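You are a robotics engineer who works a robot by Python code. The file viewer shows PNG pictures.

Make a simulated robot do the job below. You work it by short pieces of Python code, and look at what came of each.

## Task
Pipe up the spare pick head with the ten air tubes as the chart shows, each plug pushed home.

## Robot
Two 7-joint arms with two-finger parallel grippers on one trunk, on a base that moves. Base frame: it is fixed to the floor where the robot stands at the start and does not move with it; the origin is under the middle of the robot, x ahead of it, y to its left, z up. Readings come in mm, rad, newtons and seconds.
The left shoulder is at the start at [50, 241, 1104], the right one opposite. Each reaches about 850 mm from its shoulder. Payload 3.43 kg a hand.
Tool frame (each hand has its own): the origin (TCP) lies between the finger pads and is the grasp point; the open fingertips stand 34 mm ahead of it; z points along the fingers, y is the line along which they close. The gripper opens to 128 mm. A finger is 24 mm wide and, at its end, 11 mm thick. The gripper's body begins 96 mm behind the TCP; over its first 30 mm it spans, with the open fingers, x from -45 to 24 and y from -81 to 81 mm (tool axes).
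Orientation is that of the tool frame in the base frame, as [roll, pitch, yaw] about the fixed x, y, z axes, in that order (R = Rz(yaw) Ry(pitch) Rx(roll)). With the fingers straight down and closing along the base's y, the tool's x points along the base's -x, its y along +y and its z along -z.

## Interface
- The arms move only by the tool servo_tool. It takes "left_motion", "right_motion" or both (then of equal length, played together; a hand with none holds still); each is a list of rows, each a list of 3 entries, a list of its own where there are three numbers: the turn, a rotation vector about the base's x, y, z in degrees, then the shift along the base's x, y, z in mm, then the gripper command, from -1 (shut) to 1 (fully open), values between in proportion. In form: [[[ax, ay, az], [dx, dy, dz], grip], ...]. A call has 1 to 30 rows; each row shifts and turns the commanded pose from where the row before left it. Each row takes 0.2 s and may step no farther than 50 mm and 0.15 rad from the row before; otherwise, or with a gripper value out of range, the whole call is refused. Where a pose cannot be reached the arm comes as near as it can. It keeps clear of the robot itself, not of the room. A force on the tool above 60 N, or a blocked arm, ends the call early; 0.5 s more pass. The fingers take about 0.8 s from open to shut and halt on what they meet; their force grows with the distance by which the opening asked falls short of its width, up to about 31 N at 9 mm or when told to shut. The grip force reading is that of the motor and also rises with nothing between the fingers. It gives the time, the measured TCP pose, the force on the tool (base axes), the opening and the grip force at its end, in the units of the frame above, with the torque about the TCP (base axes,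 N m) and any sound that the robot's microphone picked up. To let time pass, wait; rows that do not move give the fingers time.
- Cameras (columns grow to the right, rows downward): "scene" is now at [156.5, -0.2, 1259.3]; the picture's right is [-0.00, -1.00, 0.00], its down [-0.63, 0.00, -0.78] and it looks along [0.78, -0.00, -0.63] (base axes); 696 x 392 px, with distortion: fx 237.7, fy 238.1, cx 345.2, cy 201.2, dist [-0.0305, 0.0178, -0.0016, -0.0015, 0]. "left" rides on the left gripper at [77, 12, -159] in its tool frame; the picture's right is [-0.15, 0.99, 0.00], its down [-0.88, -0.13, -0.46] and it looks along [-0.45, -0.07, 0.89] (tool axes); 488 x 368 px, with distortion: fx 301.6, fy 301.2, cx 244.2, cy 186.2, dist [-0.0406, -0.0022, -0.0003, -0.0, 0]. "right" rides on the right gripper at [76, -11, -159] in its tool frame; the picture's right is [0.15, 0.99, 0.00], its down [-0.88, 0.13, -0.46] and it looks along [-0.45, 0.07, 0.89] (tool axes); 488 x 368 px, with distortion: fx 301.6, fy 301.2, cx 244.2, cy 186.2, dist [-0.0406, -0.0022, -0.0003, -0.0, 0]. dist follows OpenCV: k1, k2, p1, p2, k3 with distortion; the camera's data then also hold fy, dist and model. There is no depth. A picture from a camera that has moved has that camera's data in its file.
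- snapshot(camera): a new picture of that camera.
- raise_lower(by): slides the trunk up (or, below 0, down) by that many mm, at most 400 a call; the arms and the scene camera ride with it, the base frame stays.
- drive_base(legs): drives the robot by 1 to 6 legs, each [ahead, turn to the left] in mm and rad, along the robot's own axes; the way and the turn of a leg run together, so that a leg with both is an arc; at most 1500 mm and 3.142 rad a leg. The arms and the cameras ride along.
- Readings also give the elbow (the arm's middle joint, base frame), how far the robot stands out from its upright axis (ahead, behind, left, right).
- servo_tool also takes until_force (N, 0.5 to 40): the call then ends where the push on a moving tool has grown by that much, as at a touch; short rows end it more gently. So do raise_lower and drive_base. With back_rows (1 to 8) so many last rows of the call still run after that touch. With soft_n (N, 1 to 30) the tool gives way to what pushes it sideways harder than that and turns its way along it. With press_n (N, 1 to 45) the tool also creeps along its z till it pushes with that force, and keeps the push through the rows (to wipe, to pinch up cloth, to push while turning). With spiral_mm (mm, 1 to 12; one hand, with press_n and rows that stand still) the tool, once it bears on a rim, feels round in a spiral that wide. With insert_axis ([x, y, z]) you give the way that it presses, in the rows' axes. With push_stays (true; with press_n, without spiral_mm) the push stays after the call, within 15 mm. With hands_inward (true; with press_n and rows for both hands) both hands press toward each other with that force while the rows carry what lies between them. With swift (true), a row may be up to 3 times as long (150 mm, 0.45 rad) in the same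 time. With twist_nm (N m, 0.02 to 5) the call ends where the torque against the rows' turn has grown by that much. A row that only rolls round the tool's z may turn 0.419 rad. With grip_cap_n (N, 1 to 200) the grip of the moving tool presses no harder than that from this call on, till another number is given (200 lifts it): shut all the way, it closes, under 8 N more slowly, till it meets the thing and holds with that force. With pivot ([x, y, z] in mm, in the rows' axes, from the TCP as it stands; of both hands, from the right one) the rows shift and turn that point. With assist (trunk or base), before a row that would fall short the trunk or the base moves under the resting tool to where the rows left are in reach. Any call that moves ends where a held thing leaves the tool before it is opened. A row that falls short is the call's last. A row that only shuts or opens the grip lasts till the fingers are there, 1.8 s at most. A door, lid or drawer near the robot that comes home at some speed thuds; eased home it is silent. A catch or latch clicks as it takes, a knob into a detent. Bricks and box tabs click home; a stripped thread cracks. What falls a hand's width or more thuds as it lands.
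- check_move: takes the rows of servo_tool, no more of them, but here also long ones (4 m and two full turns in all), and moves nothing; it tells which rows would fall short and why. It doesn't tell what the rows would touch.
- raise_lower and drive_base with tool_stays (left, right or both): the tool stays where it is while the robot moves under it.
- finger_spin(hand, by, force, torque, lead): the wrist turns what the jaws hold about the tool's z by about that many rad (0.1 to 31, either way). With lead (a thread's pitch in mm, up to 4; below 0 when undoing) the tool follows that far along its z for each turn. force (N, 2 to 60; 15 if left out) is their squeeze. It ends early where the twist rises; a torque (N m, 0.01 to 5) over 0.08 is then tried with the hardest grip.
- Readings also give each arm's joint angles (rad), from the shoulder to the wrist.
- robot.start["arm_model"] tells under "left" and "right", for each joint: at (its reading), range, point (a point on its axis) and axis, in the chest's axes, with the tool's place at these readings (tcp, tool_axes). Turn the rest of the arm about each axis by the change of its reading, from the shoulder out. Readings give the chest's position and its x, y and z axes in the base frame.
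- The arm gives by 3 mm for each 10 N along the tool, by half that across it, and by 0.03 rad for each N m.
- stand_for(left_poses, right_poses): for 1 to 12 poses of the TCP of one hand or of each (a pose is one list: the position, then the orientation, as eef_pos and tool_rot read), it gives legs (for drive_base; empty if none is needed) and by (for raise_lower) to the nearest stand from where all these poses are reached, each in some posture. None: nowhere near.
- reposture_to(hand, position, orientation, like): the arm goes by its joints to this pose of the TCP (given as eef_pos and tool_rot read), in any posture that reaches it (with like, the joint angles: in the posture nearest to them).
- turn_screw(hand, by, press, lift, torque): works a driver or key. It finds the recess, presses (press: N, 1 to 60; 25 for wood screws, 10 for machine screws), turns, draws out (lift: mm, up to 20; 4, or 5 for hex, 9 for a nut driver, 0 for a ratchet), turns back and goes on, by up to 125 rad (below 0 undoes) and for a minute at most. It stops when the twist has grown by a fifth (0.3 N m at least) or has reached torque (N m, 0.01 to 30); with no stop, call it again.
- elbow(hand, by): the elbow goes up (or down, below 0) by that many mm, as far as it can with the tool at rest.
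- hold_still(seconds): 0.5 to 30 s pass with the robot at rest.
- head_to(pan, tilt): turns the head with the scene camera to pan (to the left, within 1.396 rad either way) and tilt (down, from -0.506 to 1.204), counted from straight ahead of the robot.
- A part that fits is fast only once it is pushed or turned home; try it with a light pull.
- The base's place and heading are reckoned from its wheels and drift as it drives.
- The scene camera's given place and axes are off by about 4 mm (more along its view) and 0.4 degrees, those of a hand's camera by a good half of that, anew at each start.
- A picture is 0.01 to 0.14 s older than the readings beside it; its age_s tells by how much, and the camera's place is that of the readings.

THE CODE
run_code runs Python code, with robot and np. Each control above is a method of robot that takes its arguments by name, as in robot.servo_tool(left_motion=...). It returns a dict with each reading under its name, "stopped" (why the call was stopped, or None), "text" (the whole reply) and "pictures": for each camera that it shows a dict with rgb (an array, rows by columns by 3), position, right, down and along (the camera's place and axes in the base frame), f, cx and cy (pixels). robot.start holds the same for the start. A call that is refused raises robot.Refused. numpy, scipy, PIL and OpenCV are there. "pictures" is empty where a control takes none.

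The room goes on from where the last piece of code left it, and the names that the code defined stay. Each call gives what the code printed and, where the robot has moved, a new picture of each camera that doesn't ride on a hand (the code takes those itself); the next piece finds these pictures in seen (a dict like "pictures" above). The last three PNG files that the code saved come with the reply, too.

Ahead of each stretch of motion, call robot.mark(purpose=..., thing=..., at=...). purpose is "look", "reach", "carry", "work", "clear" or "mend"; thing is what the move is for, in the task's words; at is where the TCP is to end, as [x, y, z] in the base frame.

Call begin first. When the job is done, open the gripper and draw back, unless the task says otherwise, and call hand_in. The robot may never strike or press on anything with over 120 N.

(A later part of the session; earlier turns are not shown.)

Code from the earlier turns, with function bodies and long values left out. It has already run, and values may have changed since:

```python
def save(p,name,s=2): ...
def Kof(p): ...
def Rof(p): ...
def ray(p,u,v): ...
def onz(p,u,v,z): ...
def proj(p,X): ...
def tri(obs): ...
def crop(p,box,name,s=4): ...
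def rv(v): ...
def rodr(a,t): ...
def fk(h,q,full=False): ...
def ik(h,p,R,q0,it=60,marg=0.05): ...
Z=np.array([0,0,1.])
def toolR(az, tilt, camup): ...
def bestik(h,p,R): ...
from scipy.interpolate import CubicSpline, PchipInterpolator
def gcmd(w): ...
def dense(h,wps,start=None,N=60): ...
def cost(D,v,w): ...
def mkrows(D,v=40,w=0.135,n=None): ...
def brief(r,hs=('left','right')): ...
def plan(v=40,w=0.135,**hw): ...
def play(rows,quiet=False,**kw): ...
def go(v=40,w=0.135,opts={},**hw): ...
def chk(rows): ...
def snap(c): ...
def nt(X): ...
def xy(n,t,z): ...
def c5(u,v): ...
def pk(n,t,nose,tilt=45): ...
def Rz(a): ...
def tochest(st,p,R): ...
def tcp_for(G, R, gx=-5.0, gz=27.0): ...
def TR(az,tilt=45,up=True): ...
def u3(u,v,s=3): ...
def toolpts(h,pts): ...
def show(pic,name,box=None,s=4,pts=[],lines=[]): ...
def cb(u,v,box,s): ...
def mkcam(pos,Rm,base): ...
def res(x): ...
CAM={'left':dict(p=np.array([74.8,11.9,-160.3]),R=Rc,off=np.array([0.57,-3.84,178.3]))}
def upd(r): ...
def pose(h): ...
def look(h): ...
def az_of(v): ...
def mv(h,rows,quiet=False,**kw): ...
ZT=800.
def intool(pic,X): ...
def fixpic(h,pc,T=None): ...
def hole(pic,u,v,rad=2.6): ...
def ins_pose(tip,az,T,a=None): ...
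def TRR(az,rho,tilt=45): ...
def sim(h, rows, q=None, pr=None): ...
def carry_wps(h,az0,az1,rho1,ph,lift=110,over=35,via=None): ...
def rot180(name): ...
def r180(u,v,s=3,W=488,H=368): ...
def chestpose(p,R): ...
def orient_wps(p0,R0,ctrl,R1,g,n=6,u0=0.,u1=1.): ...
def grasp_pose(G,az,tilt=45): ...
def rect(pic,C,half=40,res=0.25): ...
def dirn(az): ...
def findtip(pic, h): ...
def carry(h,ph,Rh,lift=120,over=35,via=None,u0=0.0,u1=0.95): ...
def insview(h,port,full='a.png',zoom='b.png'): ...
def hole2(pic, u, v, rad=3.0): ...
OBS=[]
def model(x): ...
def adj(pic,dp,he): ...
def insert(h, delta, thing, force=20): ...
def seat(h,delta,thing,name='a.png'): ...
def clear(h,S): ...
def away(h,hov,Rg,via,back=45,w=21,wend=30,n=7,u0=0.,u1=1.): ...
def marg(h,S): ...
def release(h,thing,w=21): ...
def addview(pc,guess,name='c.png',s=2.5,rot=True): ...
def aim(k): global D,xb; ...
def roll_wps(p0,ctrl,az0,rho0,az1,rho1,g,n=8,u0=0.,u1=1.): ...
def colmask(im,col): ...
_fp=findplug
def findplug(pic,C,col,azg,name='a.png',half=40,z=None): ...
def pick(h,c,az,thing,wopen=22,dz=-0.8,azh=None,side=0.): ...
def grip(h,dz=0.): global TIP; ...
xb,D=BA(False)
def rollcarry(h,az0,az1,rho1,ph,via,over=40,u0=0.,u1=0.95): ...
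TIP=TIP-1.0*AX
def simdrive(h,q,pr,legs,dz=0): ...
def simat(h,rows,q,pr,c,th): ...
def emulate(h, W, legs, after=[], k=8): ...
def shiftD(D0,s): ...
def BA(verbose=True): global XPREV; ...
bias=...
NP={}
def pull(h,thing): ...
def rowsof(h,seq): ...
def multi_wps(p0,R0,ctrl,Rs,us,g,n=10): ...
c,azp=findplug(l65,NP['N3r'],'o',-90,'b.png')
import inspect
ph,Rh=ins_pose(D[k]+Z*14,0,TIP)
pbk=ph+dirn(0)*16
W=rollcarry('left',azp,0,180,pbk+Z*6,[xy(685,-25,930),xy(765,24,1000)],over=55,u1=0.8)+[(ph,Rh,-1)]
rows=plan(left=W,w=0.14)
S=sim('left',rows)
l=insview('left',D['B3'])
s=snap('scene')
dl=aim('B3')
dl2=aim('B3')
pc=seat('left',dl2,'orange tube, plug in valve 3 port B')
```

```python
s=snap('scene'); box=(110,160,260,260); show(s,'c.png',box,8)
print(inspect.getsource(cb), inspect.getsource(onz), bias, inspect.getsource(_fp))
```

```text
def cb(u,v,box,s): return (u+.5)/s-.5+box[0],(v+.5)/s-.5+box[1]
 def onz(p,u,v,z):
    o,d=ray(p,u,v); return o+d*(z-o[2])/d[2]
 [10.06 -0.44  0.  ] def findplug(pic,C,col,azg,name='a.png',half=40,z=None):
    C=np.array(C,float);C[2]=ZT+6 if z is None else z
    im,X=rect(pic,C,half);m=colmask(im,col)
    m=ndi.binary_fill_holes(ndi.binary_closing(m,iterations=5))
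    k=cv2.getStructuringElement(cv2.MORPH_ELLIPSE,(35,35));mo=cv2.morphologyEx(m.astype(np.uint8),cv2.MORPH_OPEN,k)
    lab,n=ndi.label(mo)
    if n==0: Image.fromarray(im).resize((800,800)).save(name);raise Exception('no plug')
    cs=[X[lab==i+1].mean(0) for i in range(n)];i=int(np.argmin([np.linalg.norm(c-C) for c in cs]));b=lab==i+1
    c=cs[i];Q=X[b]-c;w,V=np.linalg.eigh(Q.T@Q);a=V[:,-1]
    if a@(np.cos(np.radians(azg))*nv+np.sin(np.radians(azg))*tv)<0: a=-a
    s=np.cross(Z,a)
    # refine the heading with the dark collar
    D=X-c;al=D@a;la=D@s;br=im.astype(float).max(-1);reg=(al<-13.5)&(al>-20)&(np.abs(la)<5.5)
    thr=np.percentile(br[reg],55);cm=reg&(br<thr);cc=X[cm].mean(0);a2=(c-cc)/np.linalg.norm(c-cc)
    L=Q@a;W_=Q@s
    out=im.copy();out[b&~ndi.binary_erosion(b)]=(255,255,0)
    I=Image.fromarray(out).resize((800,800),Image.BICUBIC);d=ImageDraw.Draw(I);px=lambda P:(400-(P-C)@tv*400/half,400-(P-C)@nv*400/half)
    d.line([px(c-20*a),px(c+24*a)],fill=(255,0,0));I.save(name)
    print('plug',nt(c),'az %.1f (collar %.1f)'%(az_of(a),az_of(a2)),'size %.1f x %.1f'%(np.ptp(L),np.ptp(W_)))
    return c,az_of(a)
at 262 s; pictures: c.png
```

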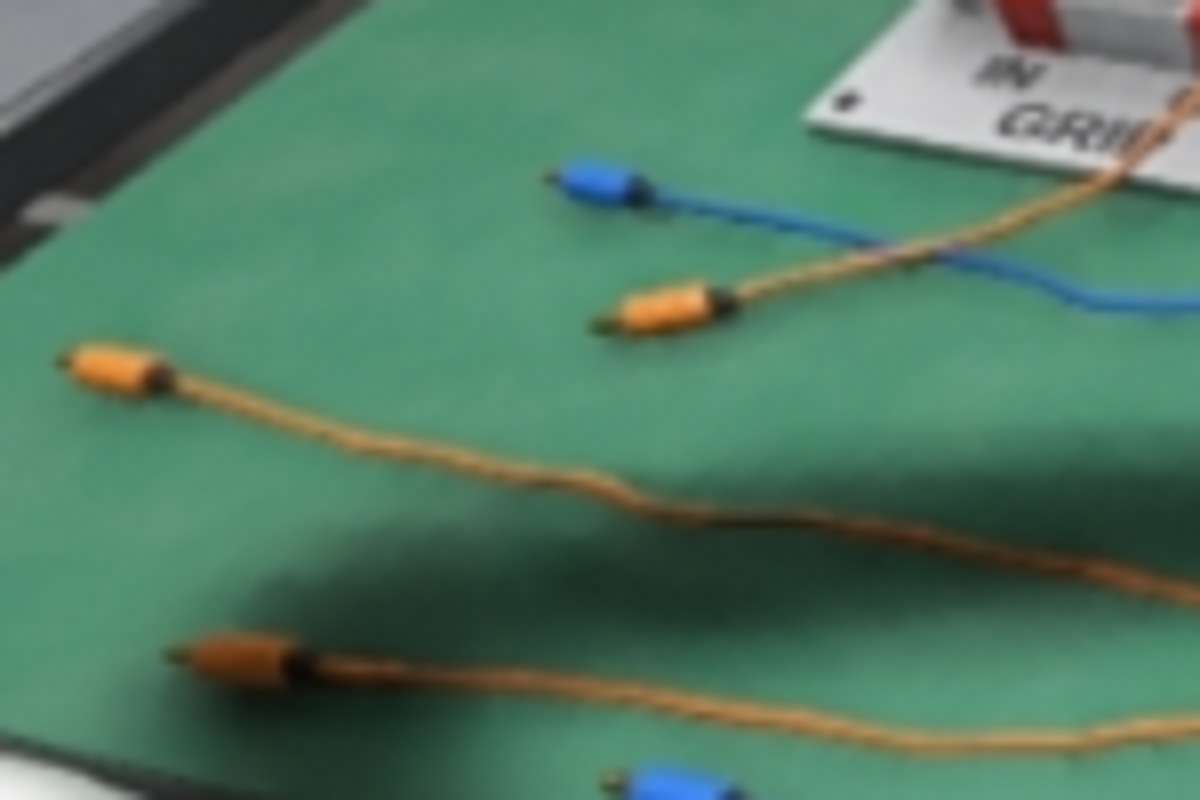

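```python
def scp(s,box,sc,nose,ctr,col):
    P=[onz(s,*cb(*uv,box,sc),ZT+6)+bias for uv in (nose,ctr,col)]
    a=az_of(P[0]-P[2]); print('plug',nt(P[1]).round(1),'az',round(a,1),'len',np.linalg.norm(P[0]-P[2]).round(1)); return P[1],a
est,aze=scp(s,box,8,(592,327),(667,309),(737,297))
scp(s,box,8,(545,178),(598,185),(652,194)); scp(s,box,8,(57,360),(112,369),(175,379)); scp(s,box,8,(165,655),(242,660),(318,665))
est=est-xy(6,6,0)*[1,1,0]+0
print(nt(est))
p0,R0=pose('left');pb=p0-R0[:,2]*40
for azh in (115,125,132):
    pg,Rg=grasp_pose(est,azh);hov=pg+Z*80
    W=[(pb,R0,gcmd(19))]+roll_wps(pb,[xy(745,70,1000),xy(690,210,985),hov],0,180,azh,0,gcmd(48),10,0.1,0.95)
    rows=plan(left=W,w=0.14); S=sim('left',rows); print(azh,len(rows['left']),marg('left',S),clear('left',S)); print(S[::5].round(2),S[-1].round(2))
    chk(rowsof('left',W+[(pg,Rg,0)]))
```

```text
plug [683.3 346.4 806. ] az 121.2 len 44.2
plug [732.1 410.9 806. ] az 91.3 len 43.0
plug [619.7 502.4 806. ] az 91.9 len 43.7
plug [535.2 371.7 806. ] az 98.6 len 44.8
[677.33 340.37 806.  ]
115 38 0.0 375
[[   1.84    1.15   -2.05    2.12   -2.5     1.2    -1.56    0.    532.24  290.04 1130.53]
 [   2.04    1.21   -1.91    2.26   -2.17    1.53   -1.29    0.    511.99  304.98 1153.62]
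 [   2.03    1.15   -1.84    2.25   -2.09    1.79   -0.6     0.    525.29  290.64 1161.73]
 [   1.99    1.15   -1.81    2.23   -2.05    1.98    0.06    0.    527.05  290.42 1155.98]
 [   2.17    1.18   -2.05    2.19   -1.96    2.01    0.71   17.    512.05  300.48 1170.54]
 [   2.38    1.17   -2.35    2.07   -1.86    2.01    1.32    7.77  498.81  305.49 1188.86]
 [   2.41    1.17   -2.49    1.91   -1.8     2.01    1.89    1.62  496.1   307.62 1188.95]
 [   2.31    1.2    -2.51    1.69   -1.76    1.99    2.43    0.    500.16  309.49 1173.9 ]] [   2.26    1.21   -2.53    1.59   -1.77    1.94    2.55    0.    500.46  311.95 1164.4 ]
12 rows: every row is in reach
125 39 0.0 375
[[   1.84    1.15   -2.05    2.12   -2.5     1.2    -1.56    0.    532.21  290.07 1130.54]
 [   2.04    1.2    -1.91    2.26   -2.17    1.54   -1.29    0.    513.68  303.32 1154.46]
 [   2.03    1.12   -1.84    2.23   -2.09    1.81   -0.59    0.    529.62  285.7  1163.8 ]
 [   1.98    1.11   -1.81    2.2    -2.03    2.01    0.07    0.    534.03  282.49 1158.72]
 [   2.21    1.12   -2.11    2.14   -1.9     2.01    0.73   12.53  519.57  289.17 1183.37]
 [   2.37    1.11   -2.37    2.02   -1.79    2.01    1.33    5.01  507.76  293.09 1200.45]
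 [   2.39    1.11   -2.5     1.84   -1.71    2.01    1.88    1.24  506.2   294.57 1200.24]
 [   2.3     1.12   -2.53    1.61   -1.65    2.      2.41    0.    511.82  295.41 1186.03]] [   2.21    1.14   -2.55    1.44   -1.64    1.93    2.62    0.    515.87  296.77 1171.4 ]
12 rows: every row is in reach
132 40 0.0 375
[[   1.84    1.15   -2.05    2.12   -2.5     1.2    -1.56    0.    532.25  290.03 1130.53]
 [   2.04    1.2    -1.91    2.25   -2.17    1.54   -1.29    0.    514.6   302.4  1154.89]
 [   2.02    1.11   -1.84    2.22   -2.08    1.82   -0.6     0.    532.23  282.59 1165.05]
 [   1.98    1.09   -1.82    2.18   -2.02    2.01    0.06    2.37  537.96  277.33 1161.86]
 [   2.21    1.08   -2.12    2.11   -1.87    2.01    0.73   10.18  524.55  281.63 1189.78]
 [   2.36    1.07   -2.37    1.99   -1.75    2.01    1.31    4.1   513.36  285.19 1206.21]
 [   2.38    1.07   -2.5     1.8    -1.66    2.01    1.85    1.26  512.    286.13 1206.93]
 [   2.3     1.08   -2.54    1.57   -1.58    2.      2.37    0.    518.25  286.4  1193.37]] [   2.17    1.1    -2.56    1.32   -1.55    1.93    2.66    0.    525.75  286.48 1173.81]
12 rows: every row is in reach
at 262 s; pictures: scene
```

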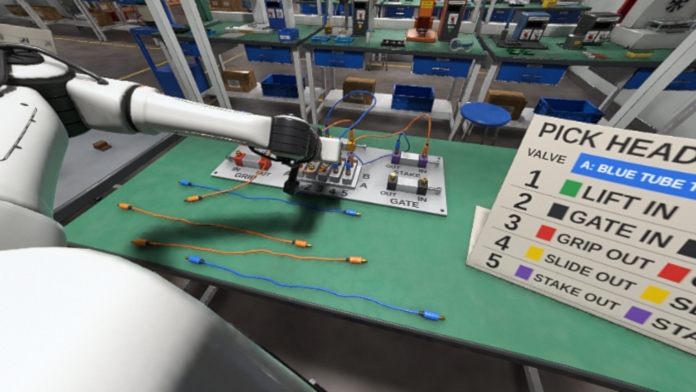

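```python
print(TR(0,30,True)[:,2],TR(0,60,True)[:,2])
def roll2(p0,ctrl,az0,rho0,az1,rho1,g,n=10,u0=0.,u1=1.,dt=0.):
    ctrl=np.array([p0]+list(ctrl));s=np.r_[0,np.cumsum(np.linalg.norm(np.diff(ctrl,axis=0),axis=1))];f=PchipInterpolator(s/s[-1],ctrl);W=[]
    for u in np.linspace(0,1,n+1)[1:]:
        k=np.clip((u-u0)/(u1-u0),0,1);W.append((f(u),TRR(az0+(az1-az0)*k,rho0+(rho1-rho0)*k,45+dt*np.sin(np.pi*k)),g))
    return W
sg=1 if TR(0,60,True)[2,2]<TR(0,30,True)[2,2] else -1
azh=121
pg,Rg=grasp_pose(est,azh);hov=pg+Z*80
for dt in (15,25,35):
    W=[(pb,R0,gcmd(19))]+roll2(pb,[xy(745,70,990),xy(690,210,975),hov],0,180,azh,0,gcmd(48),10,0.1,0.95,sg*dt)
    rows=plan(left=W,w=0.14); S=sim('left',rows); print(dt,len(rows['left']),marg('left',S),clear('left',S),S[:,7].max()); print(S[::6].round(2),S[-1].round(2))
```

```text
[ 0.5  -0.06 -0.87] [ 0.86 -0.1  -0.5 ]
15 40 0.0 375 19.34616812151823
[[   1.84    1.15   -2.05    2.12   -2.5     1.2    -1.56    0.    532.26  290.01 1130.59]
 [   2.05    1.19   -1.89    2.2    -2.04    1.57   -1.21    0.    515.2   301.26 1157.44]
 [   2.05    1.17   -1.82    2.13   -1.89    1.79   -0.46    0.    520.4   295.34 1161.84]
 [   2.04    1.24   -1.8     2.09   -1.82    1.93    0.26    0.    507.32  309.37 1151.72]
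 [   2.06    1.31   -1.86    2.03   -1.81    2.01    0.96   12.74  490.85  323.69 1143.39]
 [   2.28    1.29   -2.22    1.9    -1.79    2.01    1.68   15.73  486.34  323.74 1159.31]
 [   2.28    1.21   -2.43    1.67   -1.72    2.01    2.37    0.57  500.37  310.43 1170.19]] [   2.18    1.19   -2.46    1.5    -1.72    1.96    2.59    0.    508.81  305.86 1161.37]
25 41 0.0 375 22.58526496443247
[[   1.84    1.15   -2.05    2.12   -2.5     1.2    -1.56    0.    532.27  290.   1130.58]
 [   2.06    1.19   -1.88    2.15   -1.97    1.56   -1.27    0.    515.65  300.32 1159.59]
 [   2.07    1.17   -1.82    2.04   -1.77    1.75   -0.58    0.    517.66  297.32 1163.98]
 [   2.08    1.26   -1.81    2.     -1.68    1.87    0.11    0.    499.35  315.67 1152.25]
 [   2.08    1.37   -1.82    1.97   -1.7     1.96    0.81    0.    477.79  333.44 1137.63]
 [   2.12    1.38   -1.95    1.9    -1.77    2.01    1.53   19.8   474.86  335.44 1136.55]
 [   2.27    1.26   -2.33    1.72   -1.75    2.01    2.26   10.73  491.2   320.02 1160.36]] [   2.16    1.2    -2.42    1.5    -1.74    1.98    2.59    0.    508.3   307.23 1157.59]
35 42 0.0 375 24.376974129345108
[[   1.84    1.15   -2.05    2.12   -2.5     1.2    -1.56    0.    532.27  290.   1130.58]
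 [   2.07    1.18   -1.88    2.11   -1.91    1.55   -1.33    0.    516.57  298.97 1161.55]
 [   2.09    1.17   -1.82    1.95   -1.65    1.73   -0.7     0.    517.5   296.9  1165.94]
 [   2.1     1.28   -1.82    1.89   -1.55    1.82   -0.04    0.    495.45  318.64 1152.36]
 [   2.13    1.41   -1.83    1.89   -1.58    1.9     0.66    0.    467.55  340.16 1134.33]
 [   2.11    1.44   -1.86    1.88   -1.7     2.      1.39    0.    461.43  344.36 1127.85]
 [   2.18    1.34   -2.14    1.76   -1.78    2.01    2.13   24.38  480.26  331.13 1142.43]] [   2.13    1.21   -2.38    1.5    -1.76    1.99    2.59    0.    507.75  308.67 1153.33]
at 262 s; pictures: none, as the robot has not moved
```

```python
for ctrl,u0,dt in [([xy(760,70,995),xy(715,240,985),hov],0.25,0),([xy(760,70,995),xy(715,240,985),hov],0.35,-10),([xy(765,80,995),xy(735,250,985),hov],0.3,-10),([xy(765,80,995),xy(735,250,985),hov],0.15,0),([xy(765,80,995),xy(735,250,985),hov],0.15,-10)]:
    W=[(pb,R0,gcmd(19))]+roll2(pb,ctrl,0,180,azh,0,gcmd(48),10,u0,1.0,dt)
    rows=plan(left=W,w=0.14); S=sim('left',rows); print(u0,dt,len(rows['left']),marg('left',S),clear('left',S),S[:,7].max().round(1),S[::4,5].round(2),S[-1].round(2))
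```

```text
0.25 0 40 0.0 375 26.0 [1.2  1.43 1.62 1.77 1.9  2.01 2.01 2.01 2.01 2.  ] [   2.15    1.21   -2.42    1.5    -1.74    1.98    2.59    0.    508.21  307.46 1156.95]
0.35 -10 41 0.0 375 23.3 [1.2  1.4  1.58 1.72 1.83 1.92 2.   2.01 2.01 2.01 2.  ] [   2.11    1.22   -2.36    1.5    -1.76    2.      2.59    0.    507.49  309.33 1151.24]
0.3 -10 41 0.0 375 18.7 [1.2  1.38 1.56 1.69 1.8  1.89 1.96 2.01 2.01 2.01 2.01] [   2.09    1.23   -2.33    1.5    -1.77    2.01    2.58    0.99  507.21  310.04 1148.93]
0.15 0 38 0.0 375 20.0 [1.2  1.46 1.66 1.81 1.93 2.01 2.01 2.01 2.01 2.  ] [   2.12    1.22   -2.36    1.5    -1.76    2.      2.59    0.    507.58  309.09 1152.01]
0.15 -10 39 0.0 375 18.5 [1.2  1.46 1.64 1.77 1.86 1.95 2.01 2.01 2.01 2.01] [   2.1     1.22   -2.34    1.5    -1.77    2.01    2.58    0.    507.27  309.87 1149.48]
at 262 s; pictures: none, as the robot has not moved
```

```python
W=[(pb,R0,gcmd(19))]+roll2(pb,[xy(750,70,1000),xy(705,210,985),hov],0,180,azh,0,gcmd(48),12,0.08,0.97,0)
assert 'every row' in chk(rowsof('left',W+[(pg,Rg,0)]))['text']
release('left','orange tube at valve 3 port B',19)
rows=plan(left=W,w=0.14); assert 'every row' in chk(rows)['text']
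robot.mark(purpose='reach',thing='orange tube (valve 3 B), second plug',at=[float(x) for x in hov])
r=play(rows)
l=look('left'); show(l,'a.png',None,2); c,azp=findplug(l,est,'o',azh,'b.png')
s=snap('scene'); show(s,'c.png',(120,60,460,290),4)
```

```text
14 rows: every row is in reach
38 rows: every row is in reach
t 271.4 stopped None
left pos [716.1, 250.2, 913.1] F [0.2, 0.6, -0.3] w 48.3 gf 0.1 q [2.13, 1.23, -2.38, 1.51, -1.76, 1.99, 2.59]
left joints allow a turn about the tool's z of: [5.585, -0.349]
plug [676.18 342.85 806.  ] az 121.9 (collar 116.9) size 27.3 x 13.8
at 271 s; pictures: scene, a.png, b.png, c.png
```

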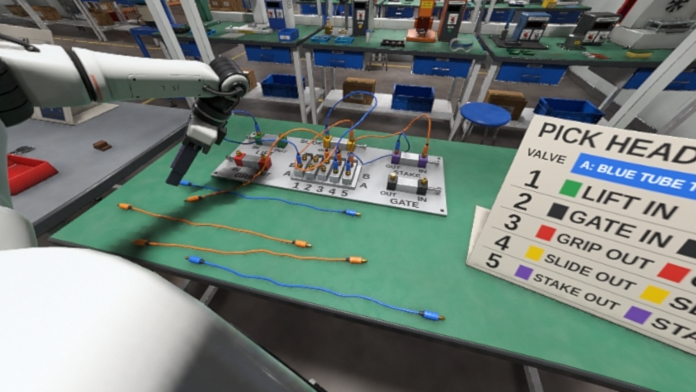

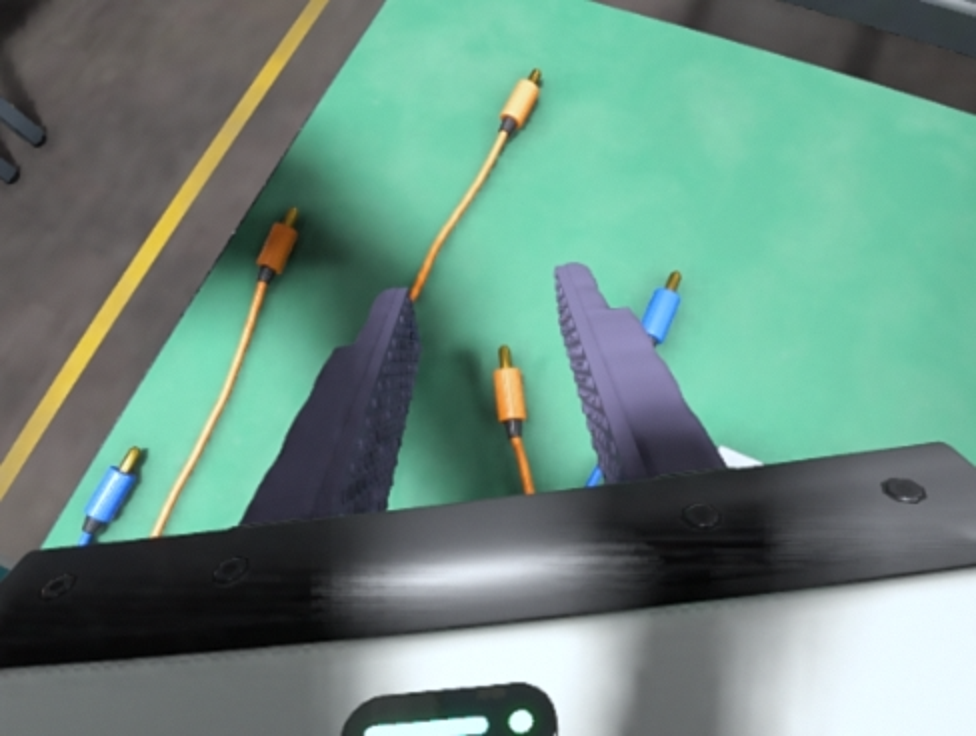

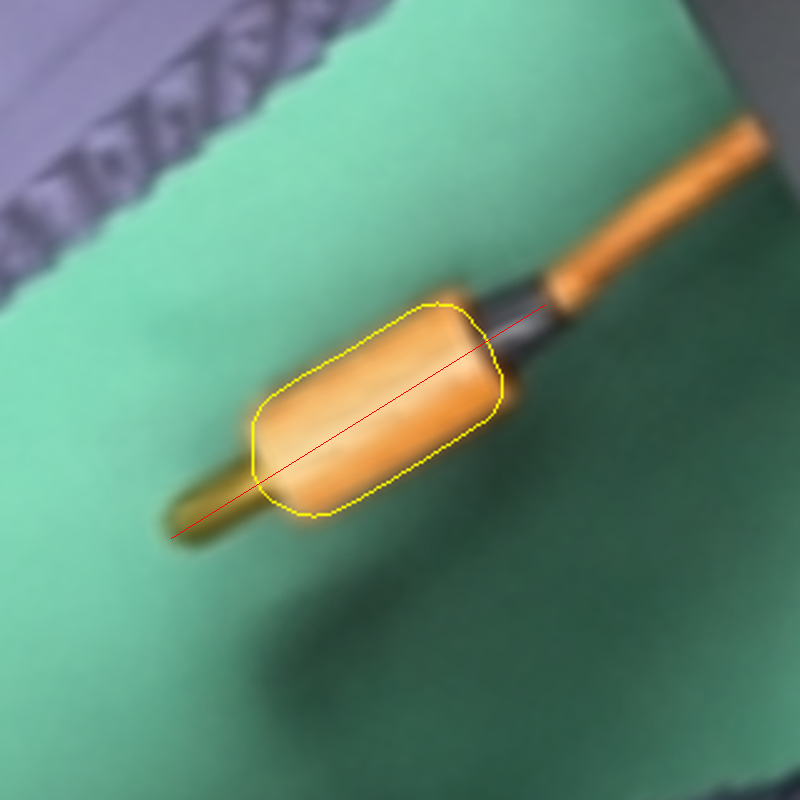

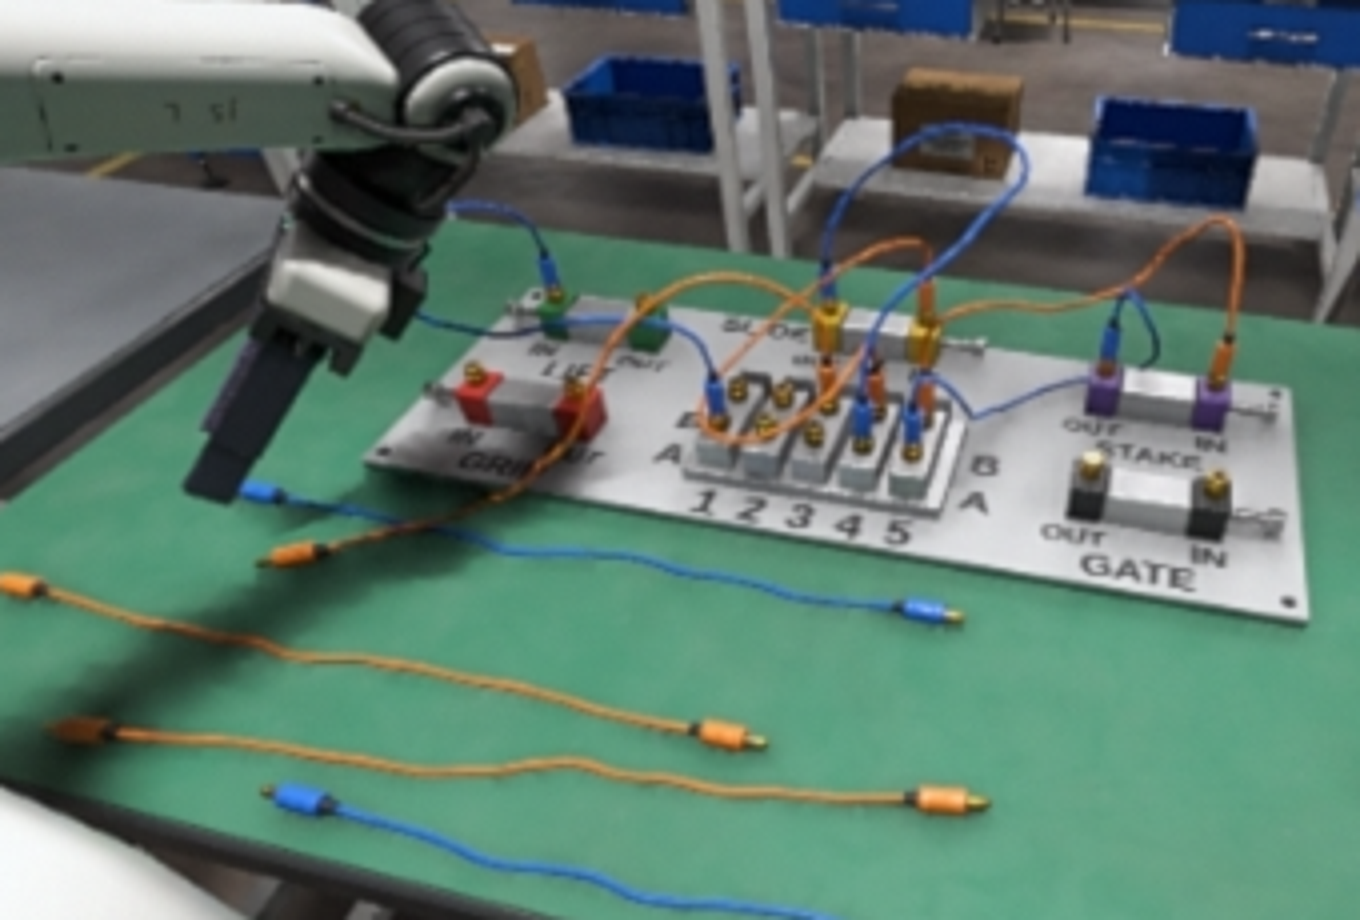

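```python
box=(110,160,260,260)
def two(uvs,uvh):
    a=onz(s,*cb(*uvs,box,8),806); b=onz(l,*u3(*uvh,2),806); return nt(a-b).round(1)
show(s,'c.png',box,8)
print('blue N1L nose',two((545,178),(676,272)),'ctr',two((598,185),(661,313)))
print('N4L nose',two((57,360),(537,70)),'ctr',two((112,369),(521,101)),'col',two((175,379),(506,132)))
print('N5L nose',two((165,655),(293,209)),'ctr',two((242,660),(278,246)),'col',two((318,665),(263,282)))
print('target nose',two((592,327),(504,347)),'ctr',two((667,309),(509,393)),'col',two((737,297),(516,437)))
a=onz(s,*cb(667,309,box,8),816)-onz(l,*u3(509,393,2),816); print('if at 816',nt(a))
a=onz(s,*cb(667,309,box,8),811)-onz(l,*u3(509,393,2),811); print('if at 811',nt(a))
```

```text
blue N1L nose [-4.8  0.4  0. ] ctr [-4.7  2.5  0. ]
N4L nose [-3.7  1.8  0. ] ctr [-3.4  4.1  0. ] col [-3.4  2.7  0. ]
N5L nose [-3.6  3.3  0. ] ctr [-4.2  3.7  0. ] col [-4.2  3.1  0. ]
target nose [-4.1  1.7  0. ] ctr [-3.1  3.   0. ] col [-4.6  1.6  0. ]
if at 816 [-12.54  -5.99   0.  ]
if at 811 [-7.8  -1.51  0.  ]
at 271 s; pictures: c.png
```

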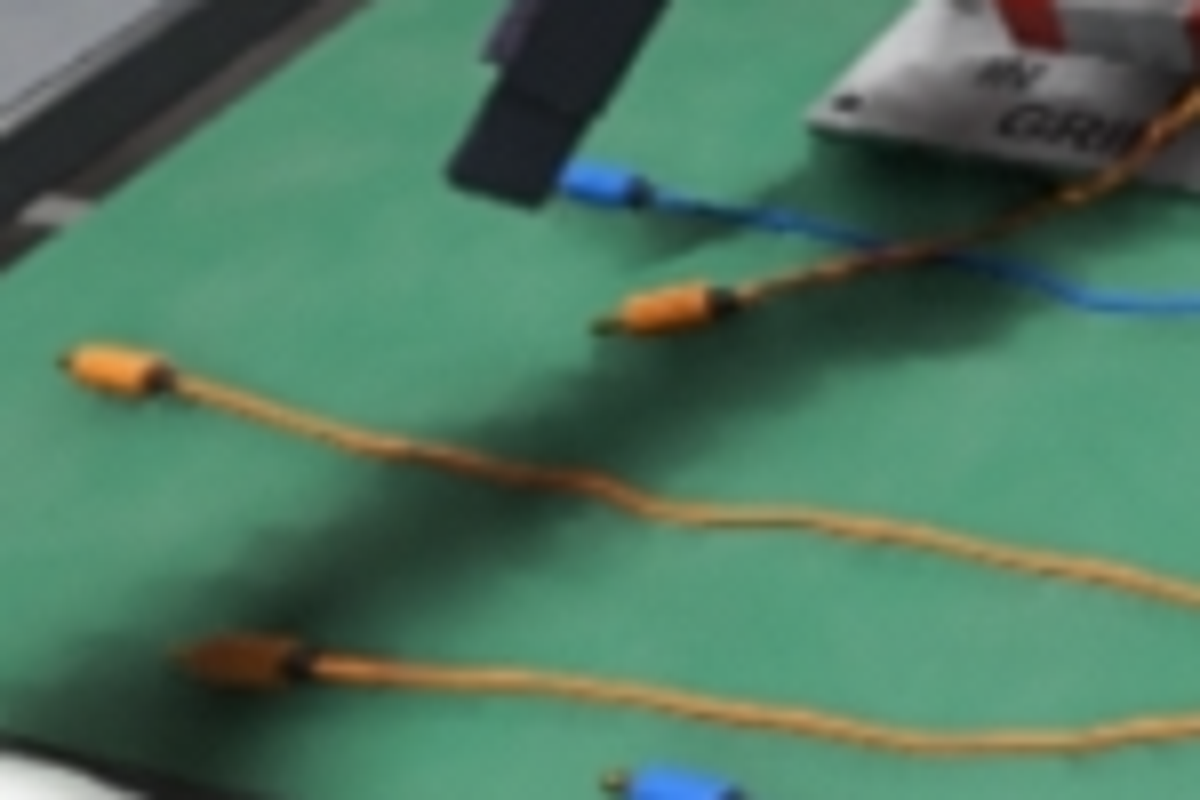

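```python
bias=xy(4,-3,0)-xy(0,0,0)
pc=pick('left',c,120.5,'orange tube (valve 3 B), second plug'); 
pc=grip('left'); show(pc,'b.png',None,2); print(TIP)
p0,R0=pose('left')
for az in (-30,-45,-60,-75):
    ph,Rh=ins_pose(D['grIN']+Z*14,az,TIP)
    W=carry('left',ph,Rh,via=[xy(720,320,925),xy(785,315,965)],over=30)
    rows=plan(left=W,w=0.14); S=sim('left',rows); print(az,nt(ph).round(),len(rows['left']),marg('left',S),clear('left',S),S[:,7].max().round(1),S[-1].round(2)); chk(rows)
```

```text
t 273.1 stopped None
left pos [718.4, 245.2, 833.7] F [0.4, -0.1, 5.2] w 22.2 gf 0.1 q [1.82, 1.19, -2.24, 1.46, -1.79, 1.84, 2.66]
left joints allow a turn about the tool's z of: [5.585, -0.349]
tcp [687.33 324.68 832.9 ] aim [686.53 325.32 832.  ]
t 273.9 stopped None
left pos [718.3, 245.0, 832.1] F [-2.9, -2.8, 5.2] w 11.3 gf 31.6 q [1.82, 1.19, -2.24, 1.45, -1.79, 1.84, 2.66]
left joints allow a turn about the tool's z of: [5.585, -0.349]
tcp [686.63 323.48 832.24]
tip in tool [12.41 -0.38 50.31] along 28.8
[12.98  0.15 50.88]
-30 [820. 303. 914.] 15 0.12 539 0.0 [   2.25    1.8    -2.14    1.46   -1.3     0.98    2.53    0.    376.23  373.56 1058.76]
15 rows: every row is in reach
-45 [825. 308. 914.] 14 0.13 539 0.0 [   2.14    1.64   -2.15    1.16   -0.92    1.11    2.05    0.    412.11  366.01 1088.74]
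14 rows: every row is in reach
-60 [830. 312. 914.] 14 0.13 539 0.0 [   1.85    1.4    -2.06    0.75   -0.59    1.37    1.62    0.    472.4   337.38 1110.26]
14 rows: every row is in reach
-75 [837. 315. 914.] 14 0.12 539 36.3 [   1.72    1.2    -2.22    0.43   -0.31    1.62    1.27   36.29  521.15  300.4  1107.71]
14 rows: left hand would fall short: row 13 (row 13: the arm is stretched; short by 25.0 mm and 0.07 rad; no clear posture reaches the last pose from here; it does with the base 200.0 mm ahead and 0.0 to the left; it does with the tool turned by [0.401, -0.209, 0.262] rad about the base axes; with assist the robot looks for a place from which the rows are in reach)
at 274 s; pictures: scene, b.png
```

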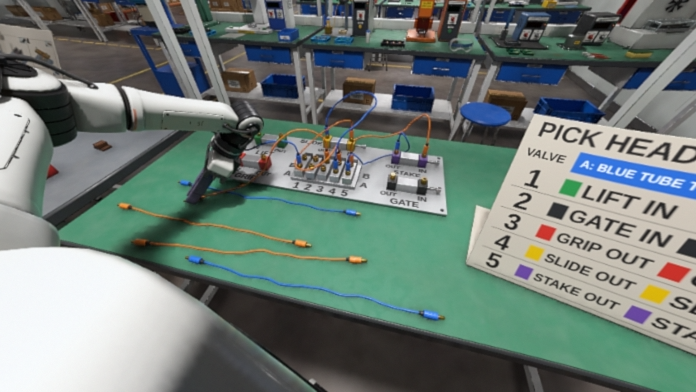

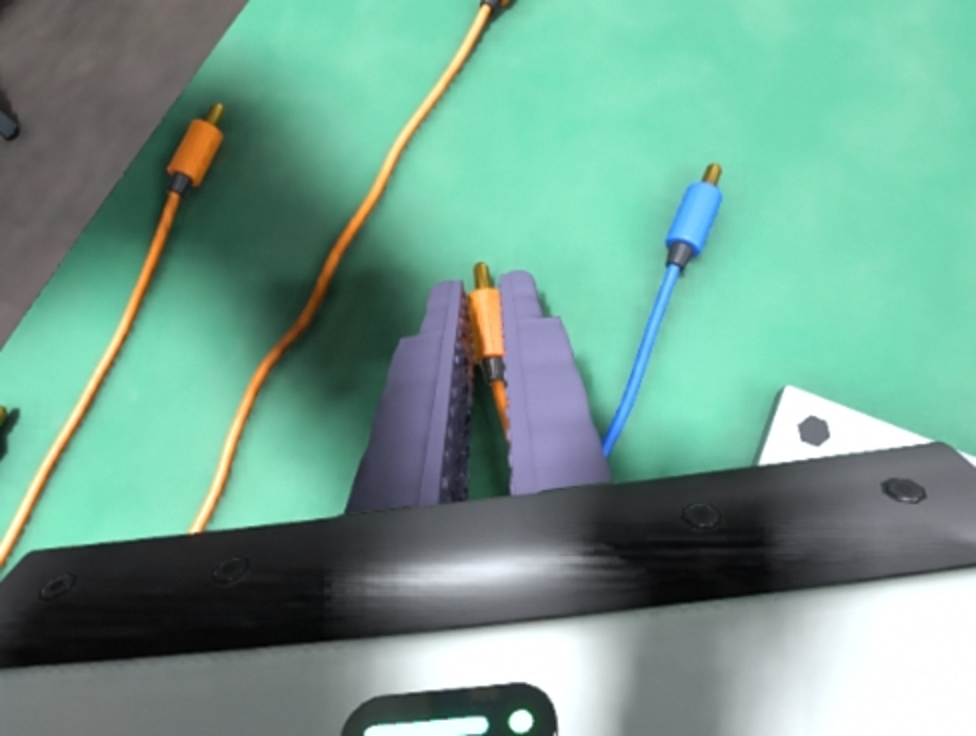

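```python
az=-45
ph,Rh=ins_pose(D['grIN']+Z*14,az,TIP)
pb=p0+Z*30
W=[(pb,R0,-1)]+orient_wps(pb,R0,[xy(705,325,905),xy(755,320,932),ph+Z*4-dirn(0)*14],Rh,-1,8,0,0.85)+[(ph,Rh,-1)]
for w in W: print(nt(w[0]).round(),nt(w[0]+w[1]@TIP).round())
rows=plan(left=W,w=0.14); S=sim('left',rows); print(len(rows['left']),marg('left',S),clear('left',S),S[:,7].max().round(1))
assert 'every row' in chk(rows)['text']
robot.mark(purpose='carry',thing='orange tube, plug to GRIP IN',at=[float(x) for x in ph])
play(rows)
l=insview('left',D['grIN'])
s=snap('scene'); show(s,'c.png',(120,60,460,290),4)
```

```text
[687. 323. 862.] [664. 363. 836.]
[693. 324. 884.] [673. 357. 847.]
[702. 325. 901.] [687. 350. 857.]
[715. 325. 914.] [706. 341. 865.]
[733. 323. 926.] [732. 329. 874.]
[753. 320. 932.] [759. 317. 880.]
[772. 317. 931.] [785. 305. 882.]
[791. 313. 927.] [810. 294. 882.]
[811. 308. 918.] [830. 289. 872.]
[825. 308. 914.] [844. 289. 868.]
15 0.14 539 0.0
15 rows: every row is in reach
t 278.0 stopped None
left pos [853.7, 212.9, 912.8] F [-0.1, 1.1, -0.3] w 11.3 gf 31.7 q [2.23, 1.66, -2.22, 1.18, -0.94, 1.1, 2.05]
left joints allow a turn about the tool's z of: [5.061, -0.873]
dis [ 0.66 -1.67 -0.01] tip [844.25 287.4  867.71] port [843.72 289.34 854.44]
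at 278 s; pictures: scene, a.png, b.png, c.png
```

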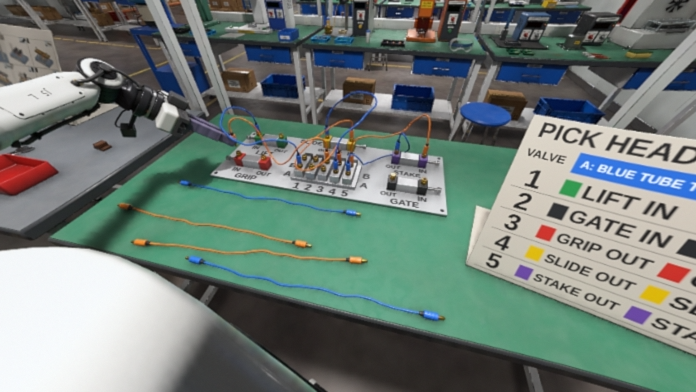

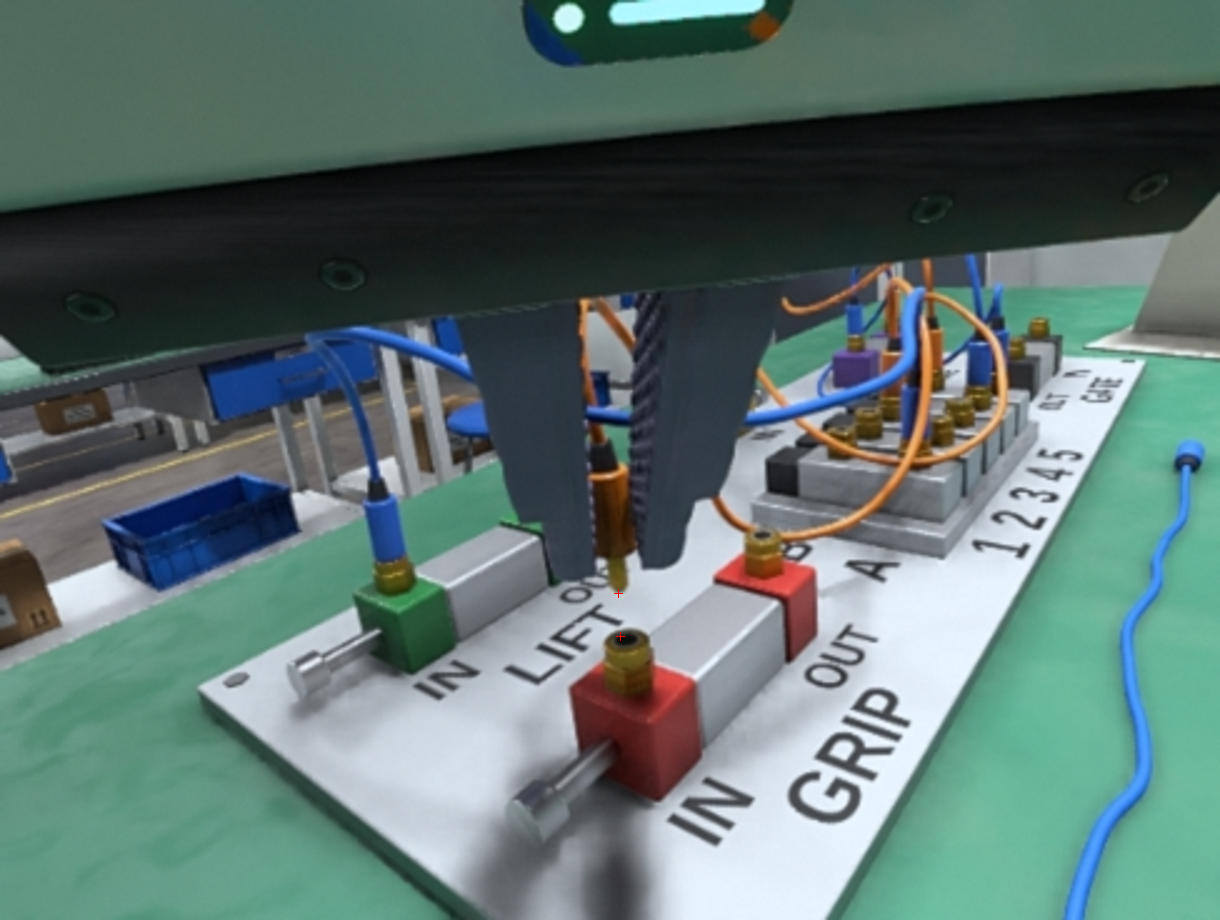

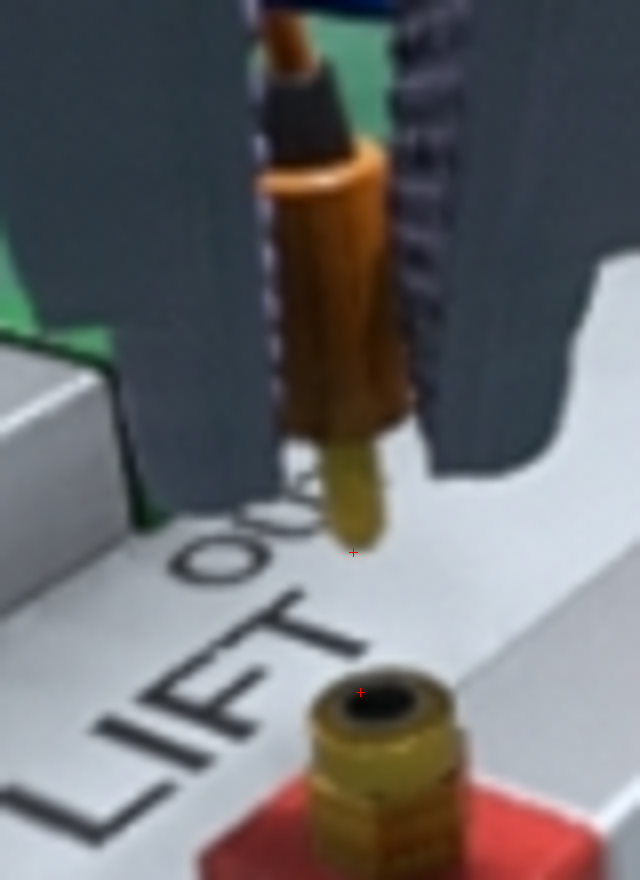

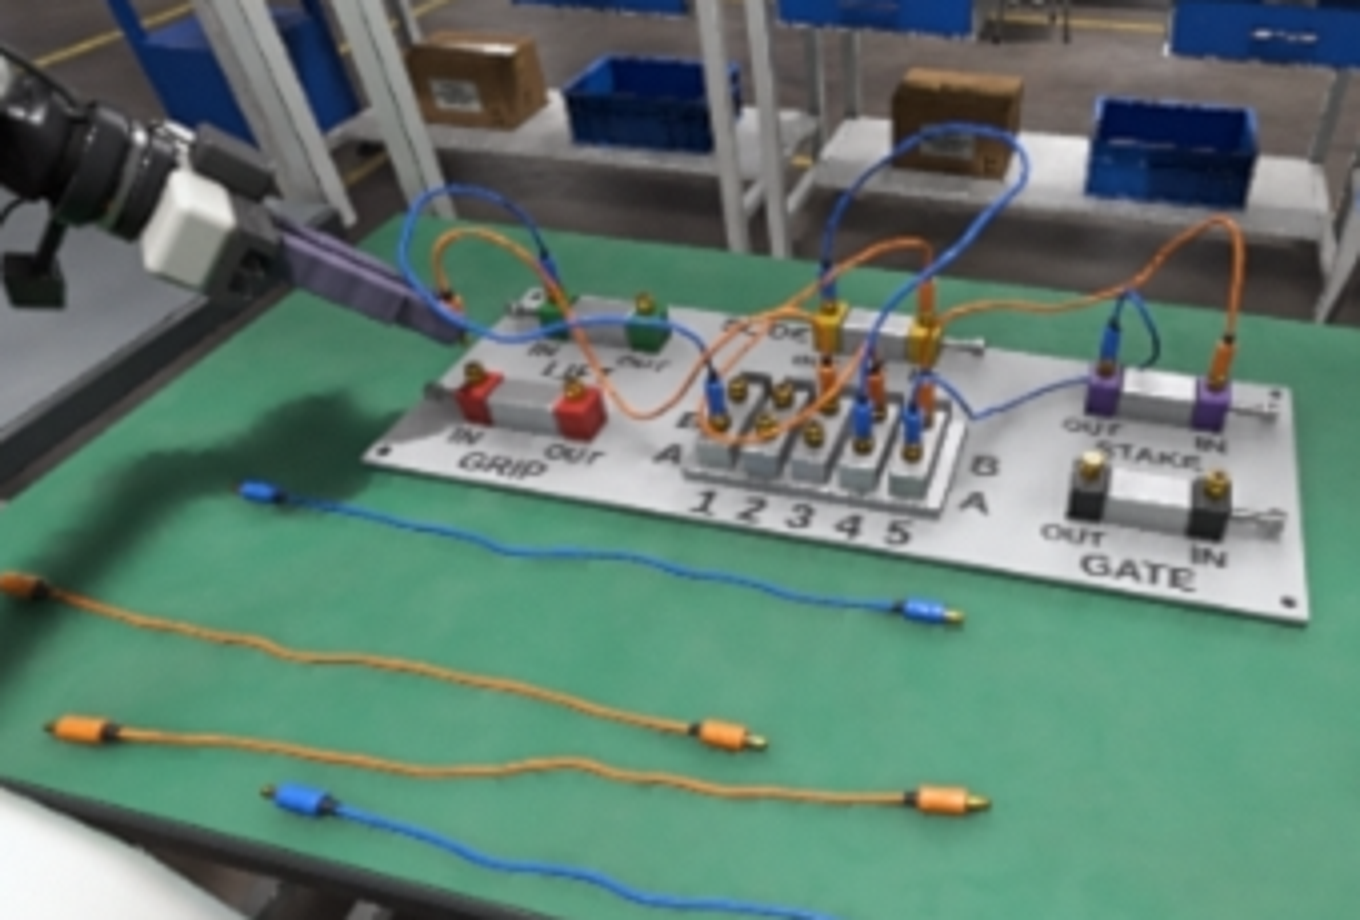

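```python
addview(l,dict(grIN=(627,639),grOUT=(763,536)))
dl=aim('grIN')
assert np.linalg.norm(dl[:2])<8
pc=seat('left',dl,'orange tube, plug in GRIP IN')
show(pc,'b.png',None,2.5);rot180('b.png')
```

```text
stand shift [ 0.53 -0.8   0.04]
grid [840.46  24.98  -0.02  33.95  36.05 858.39 854.46  80.23] view [0.64 0.3  0.06] [-0.01 -0.03  0.05] px [0.04 0.1 ] hole - tip [ -2.08   1.04 -13.29]
F [0.4, -0.7, 0.2] None
t 292.7 stopped stopped in row 2 (left hand): it sank and bears again, or is held from two sides; the commanded pose is now the measured one
left pos [850.5, 215.5, 881.8] F [-2.5, 0.2, 1.0] w 11.3 gf 31.0 q [2.1, 1.71, -2.2, 1.26, -0.89, 0.95, 2.04]
left joints allow a turn about the tool's z of: [5.061, -0.873] | the left tool went since the first touch: [-2.3, -0.3, -6.8] | heard: snap | stopped in row 2 (left hand): it sank and bears again, or is held from two sides; the commanded pose is now the measured one
tip [843.84 289.38 838.4 ] tilt [-1.92 -1.63  4.16]
pull F [-0.9, -1.2, -3.1] rose 1.9 stopped in row 4 (left hand): the force on the tool changed by as much as was asked; the commanded pose now lies on the row's line, as far along as the tool got []
at 294 s; pictures: scene, c.png, a.png, b.png
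```

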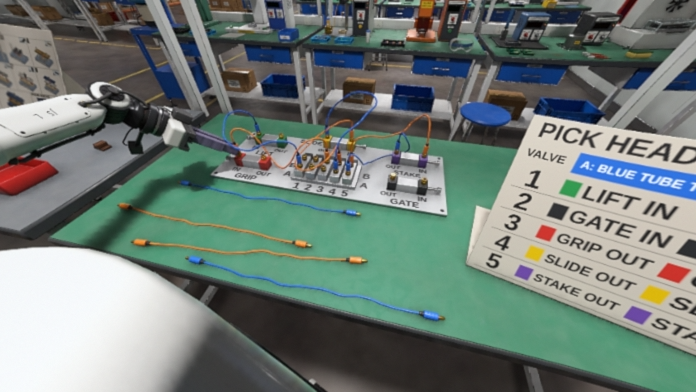

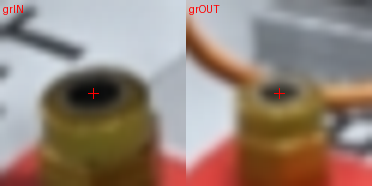

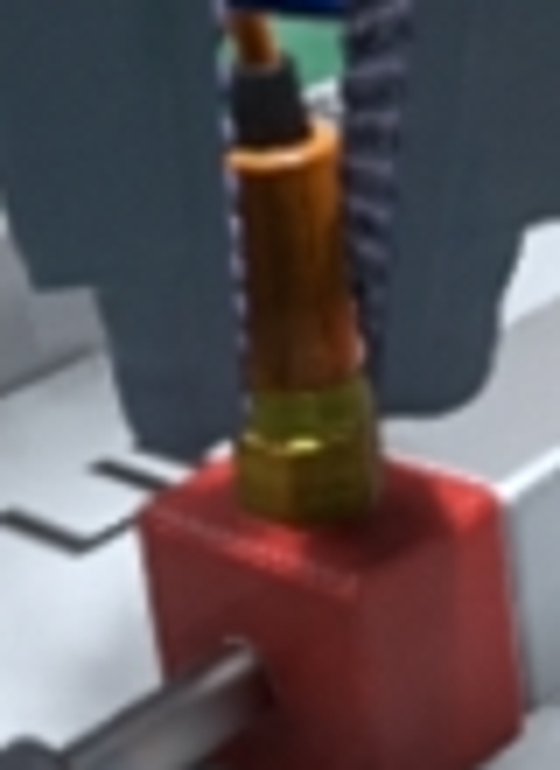

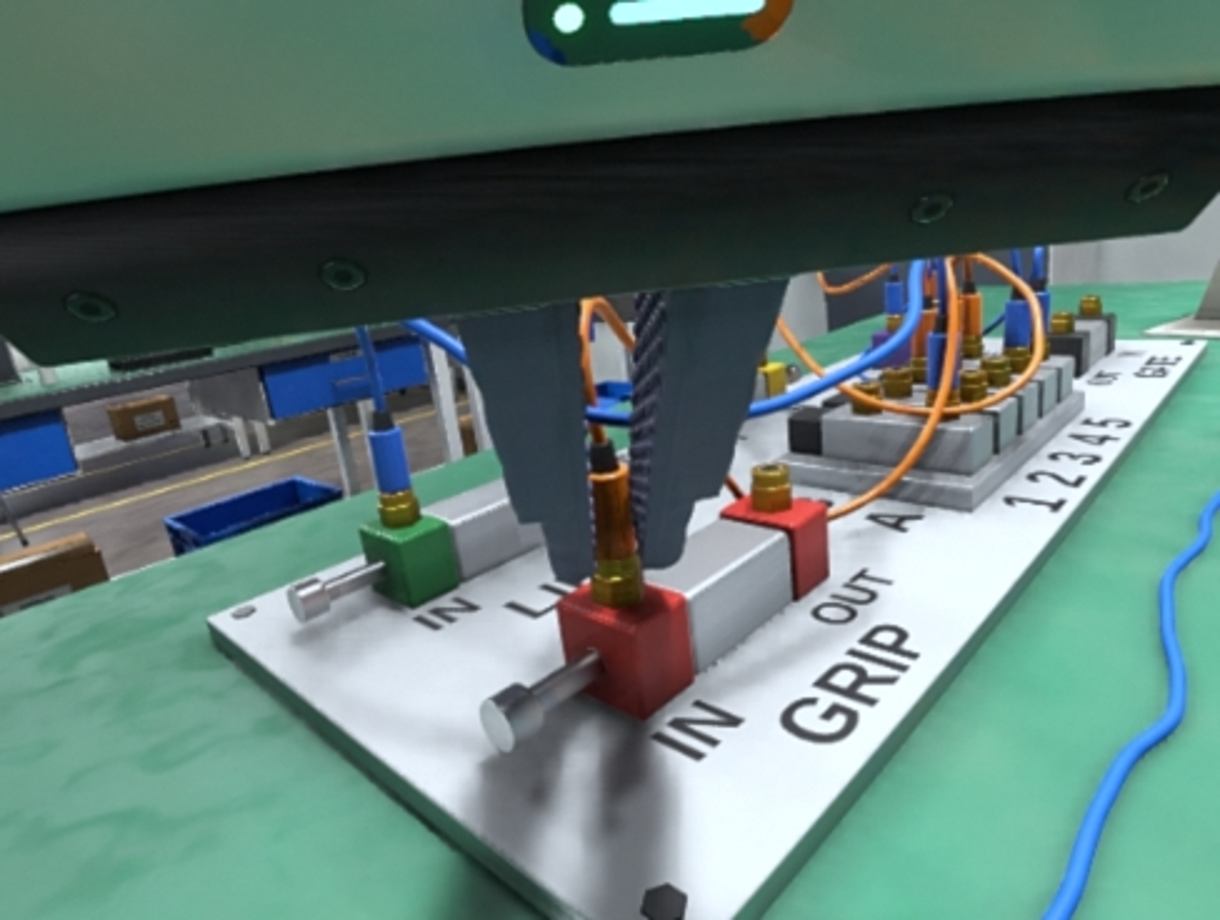

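```python
s=snap('scene'); box=(260,190,410,290); show(s,'c.png',box,8)
est=NP['N4r']; print(nt(est), proj(s,[est]))
p0,R0=pose('left');pb=p0-R0[:,2]*50
pg,Rg=grasp_pose(xy(607,14,806),-90);hov=pg+Z*80
W=[(pb,R0,gcmd(19))]+roll2(pb,[xy(735,320,950),xy(650,180,945),hov],-45,-180,-90,0,gcmd(48),12,0.03,0.97,0)
rows=plan(left=W,w=0.14); S=sim('left',rows); print(len(rows['left']),marg('left',S),clear('left',S),S[:,7].max().round(1)); print(S[::5].round(2),S[-1].round(2))
chk(rowsof('left',W+[(pg,Rg,0)]))
for w in W: print(nt(w[0]).round(),nt(w[0]+w[1]@CAM['left']['p']).round())
```

```text
[607.12  14.55 806.  ] [[303.23 242.14]]
30 0.16 461 0.0
[[   2.11    1.74   -2.12    1.26   -0.95    1.03    2.07    0.    386.69  373.08 1074.91]
 [   2.17    1.89   -1.87    1.37   -1.12    1.41    1.64    0.    349.86  377.31 1052.74]
 [   2.22    1.99   -1.86    1.55   -1.13    1.51    1.06    0.    326.73  375.29 1031.78]
 [   2.28    2.05   -1.92    1.79   -1.14    1.52    0.55    0.    316.18  371.04 1014.22]
 [   2.36    2.06   -2.02    1.96   -1.13    1.5     0.02    0.    321.52  367.86 1004.5 ]
 [   2.44    2.01   -2.2     2.08   -1.14    1.43   -0.54    0.    339.11  366.54 1004.06]] [   2.51    1.91   -2.4     2.16   -1.15    1.28   -0.91    0.    366.96  367.58 1020.63]
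14 rows: every row is in reach
[795. 330. 918.] [676. 450. 973.]
[764. 326. 938.] [ 672.  464. 1001.]
[737. 321. 950.] [ 674.  471. 1019.]
[715. 309. 950.] [ 680.  463. 1030.]
[696. 284. 949.] [ 688.  435. 1042.]
[679. 251. 948.] [ 693.  392. 1055.]
[664. 216. 947.] [ 693.  342. 1069.]
[651. 183. 945.] [ 688.  291. 1081.]
[640. 154. 942.] [ 676.  244. 1091.]
[629. 124. 937.] [ 657.  199. 1095.]
[620.  93. 930.] [ 635.  157. 1095.]
[613.  61. 922.] [ 612.  121. 1089.]
[607.  30. 913.] [ 595.   90. 1079.]
at 294 s; pictures: scene, c.png
```

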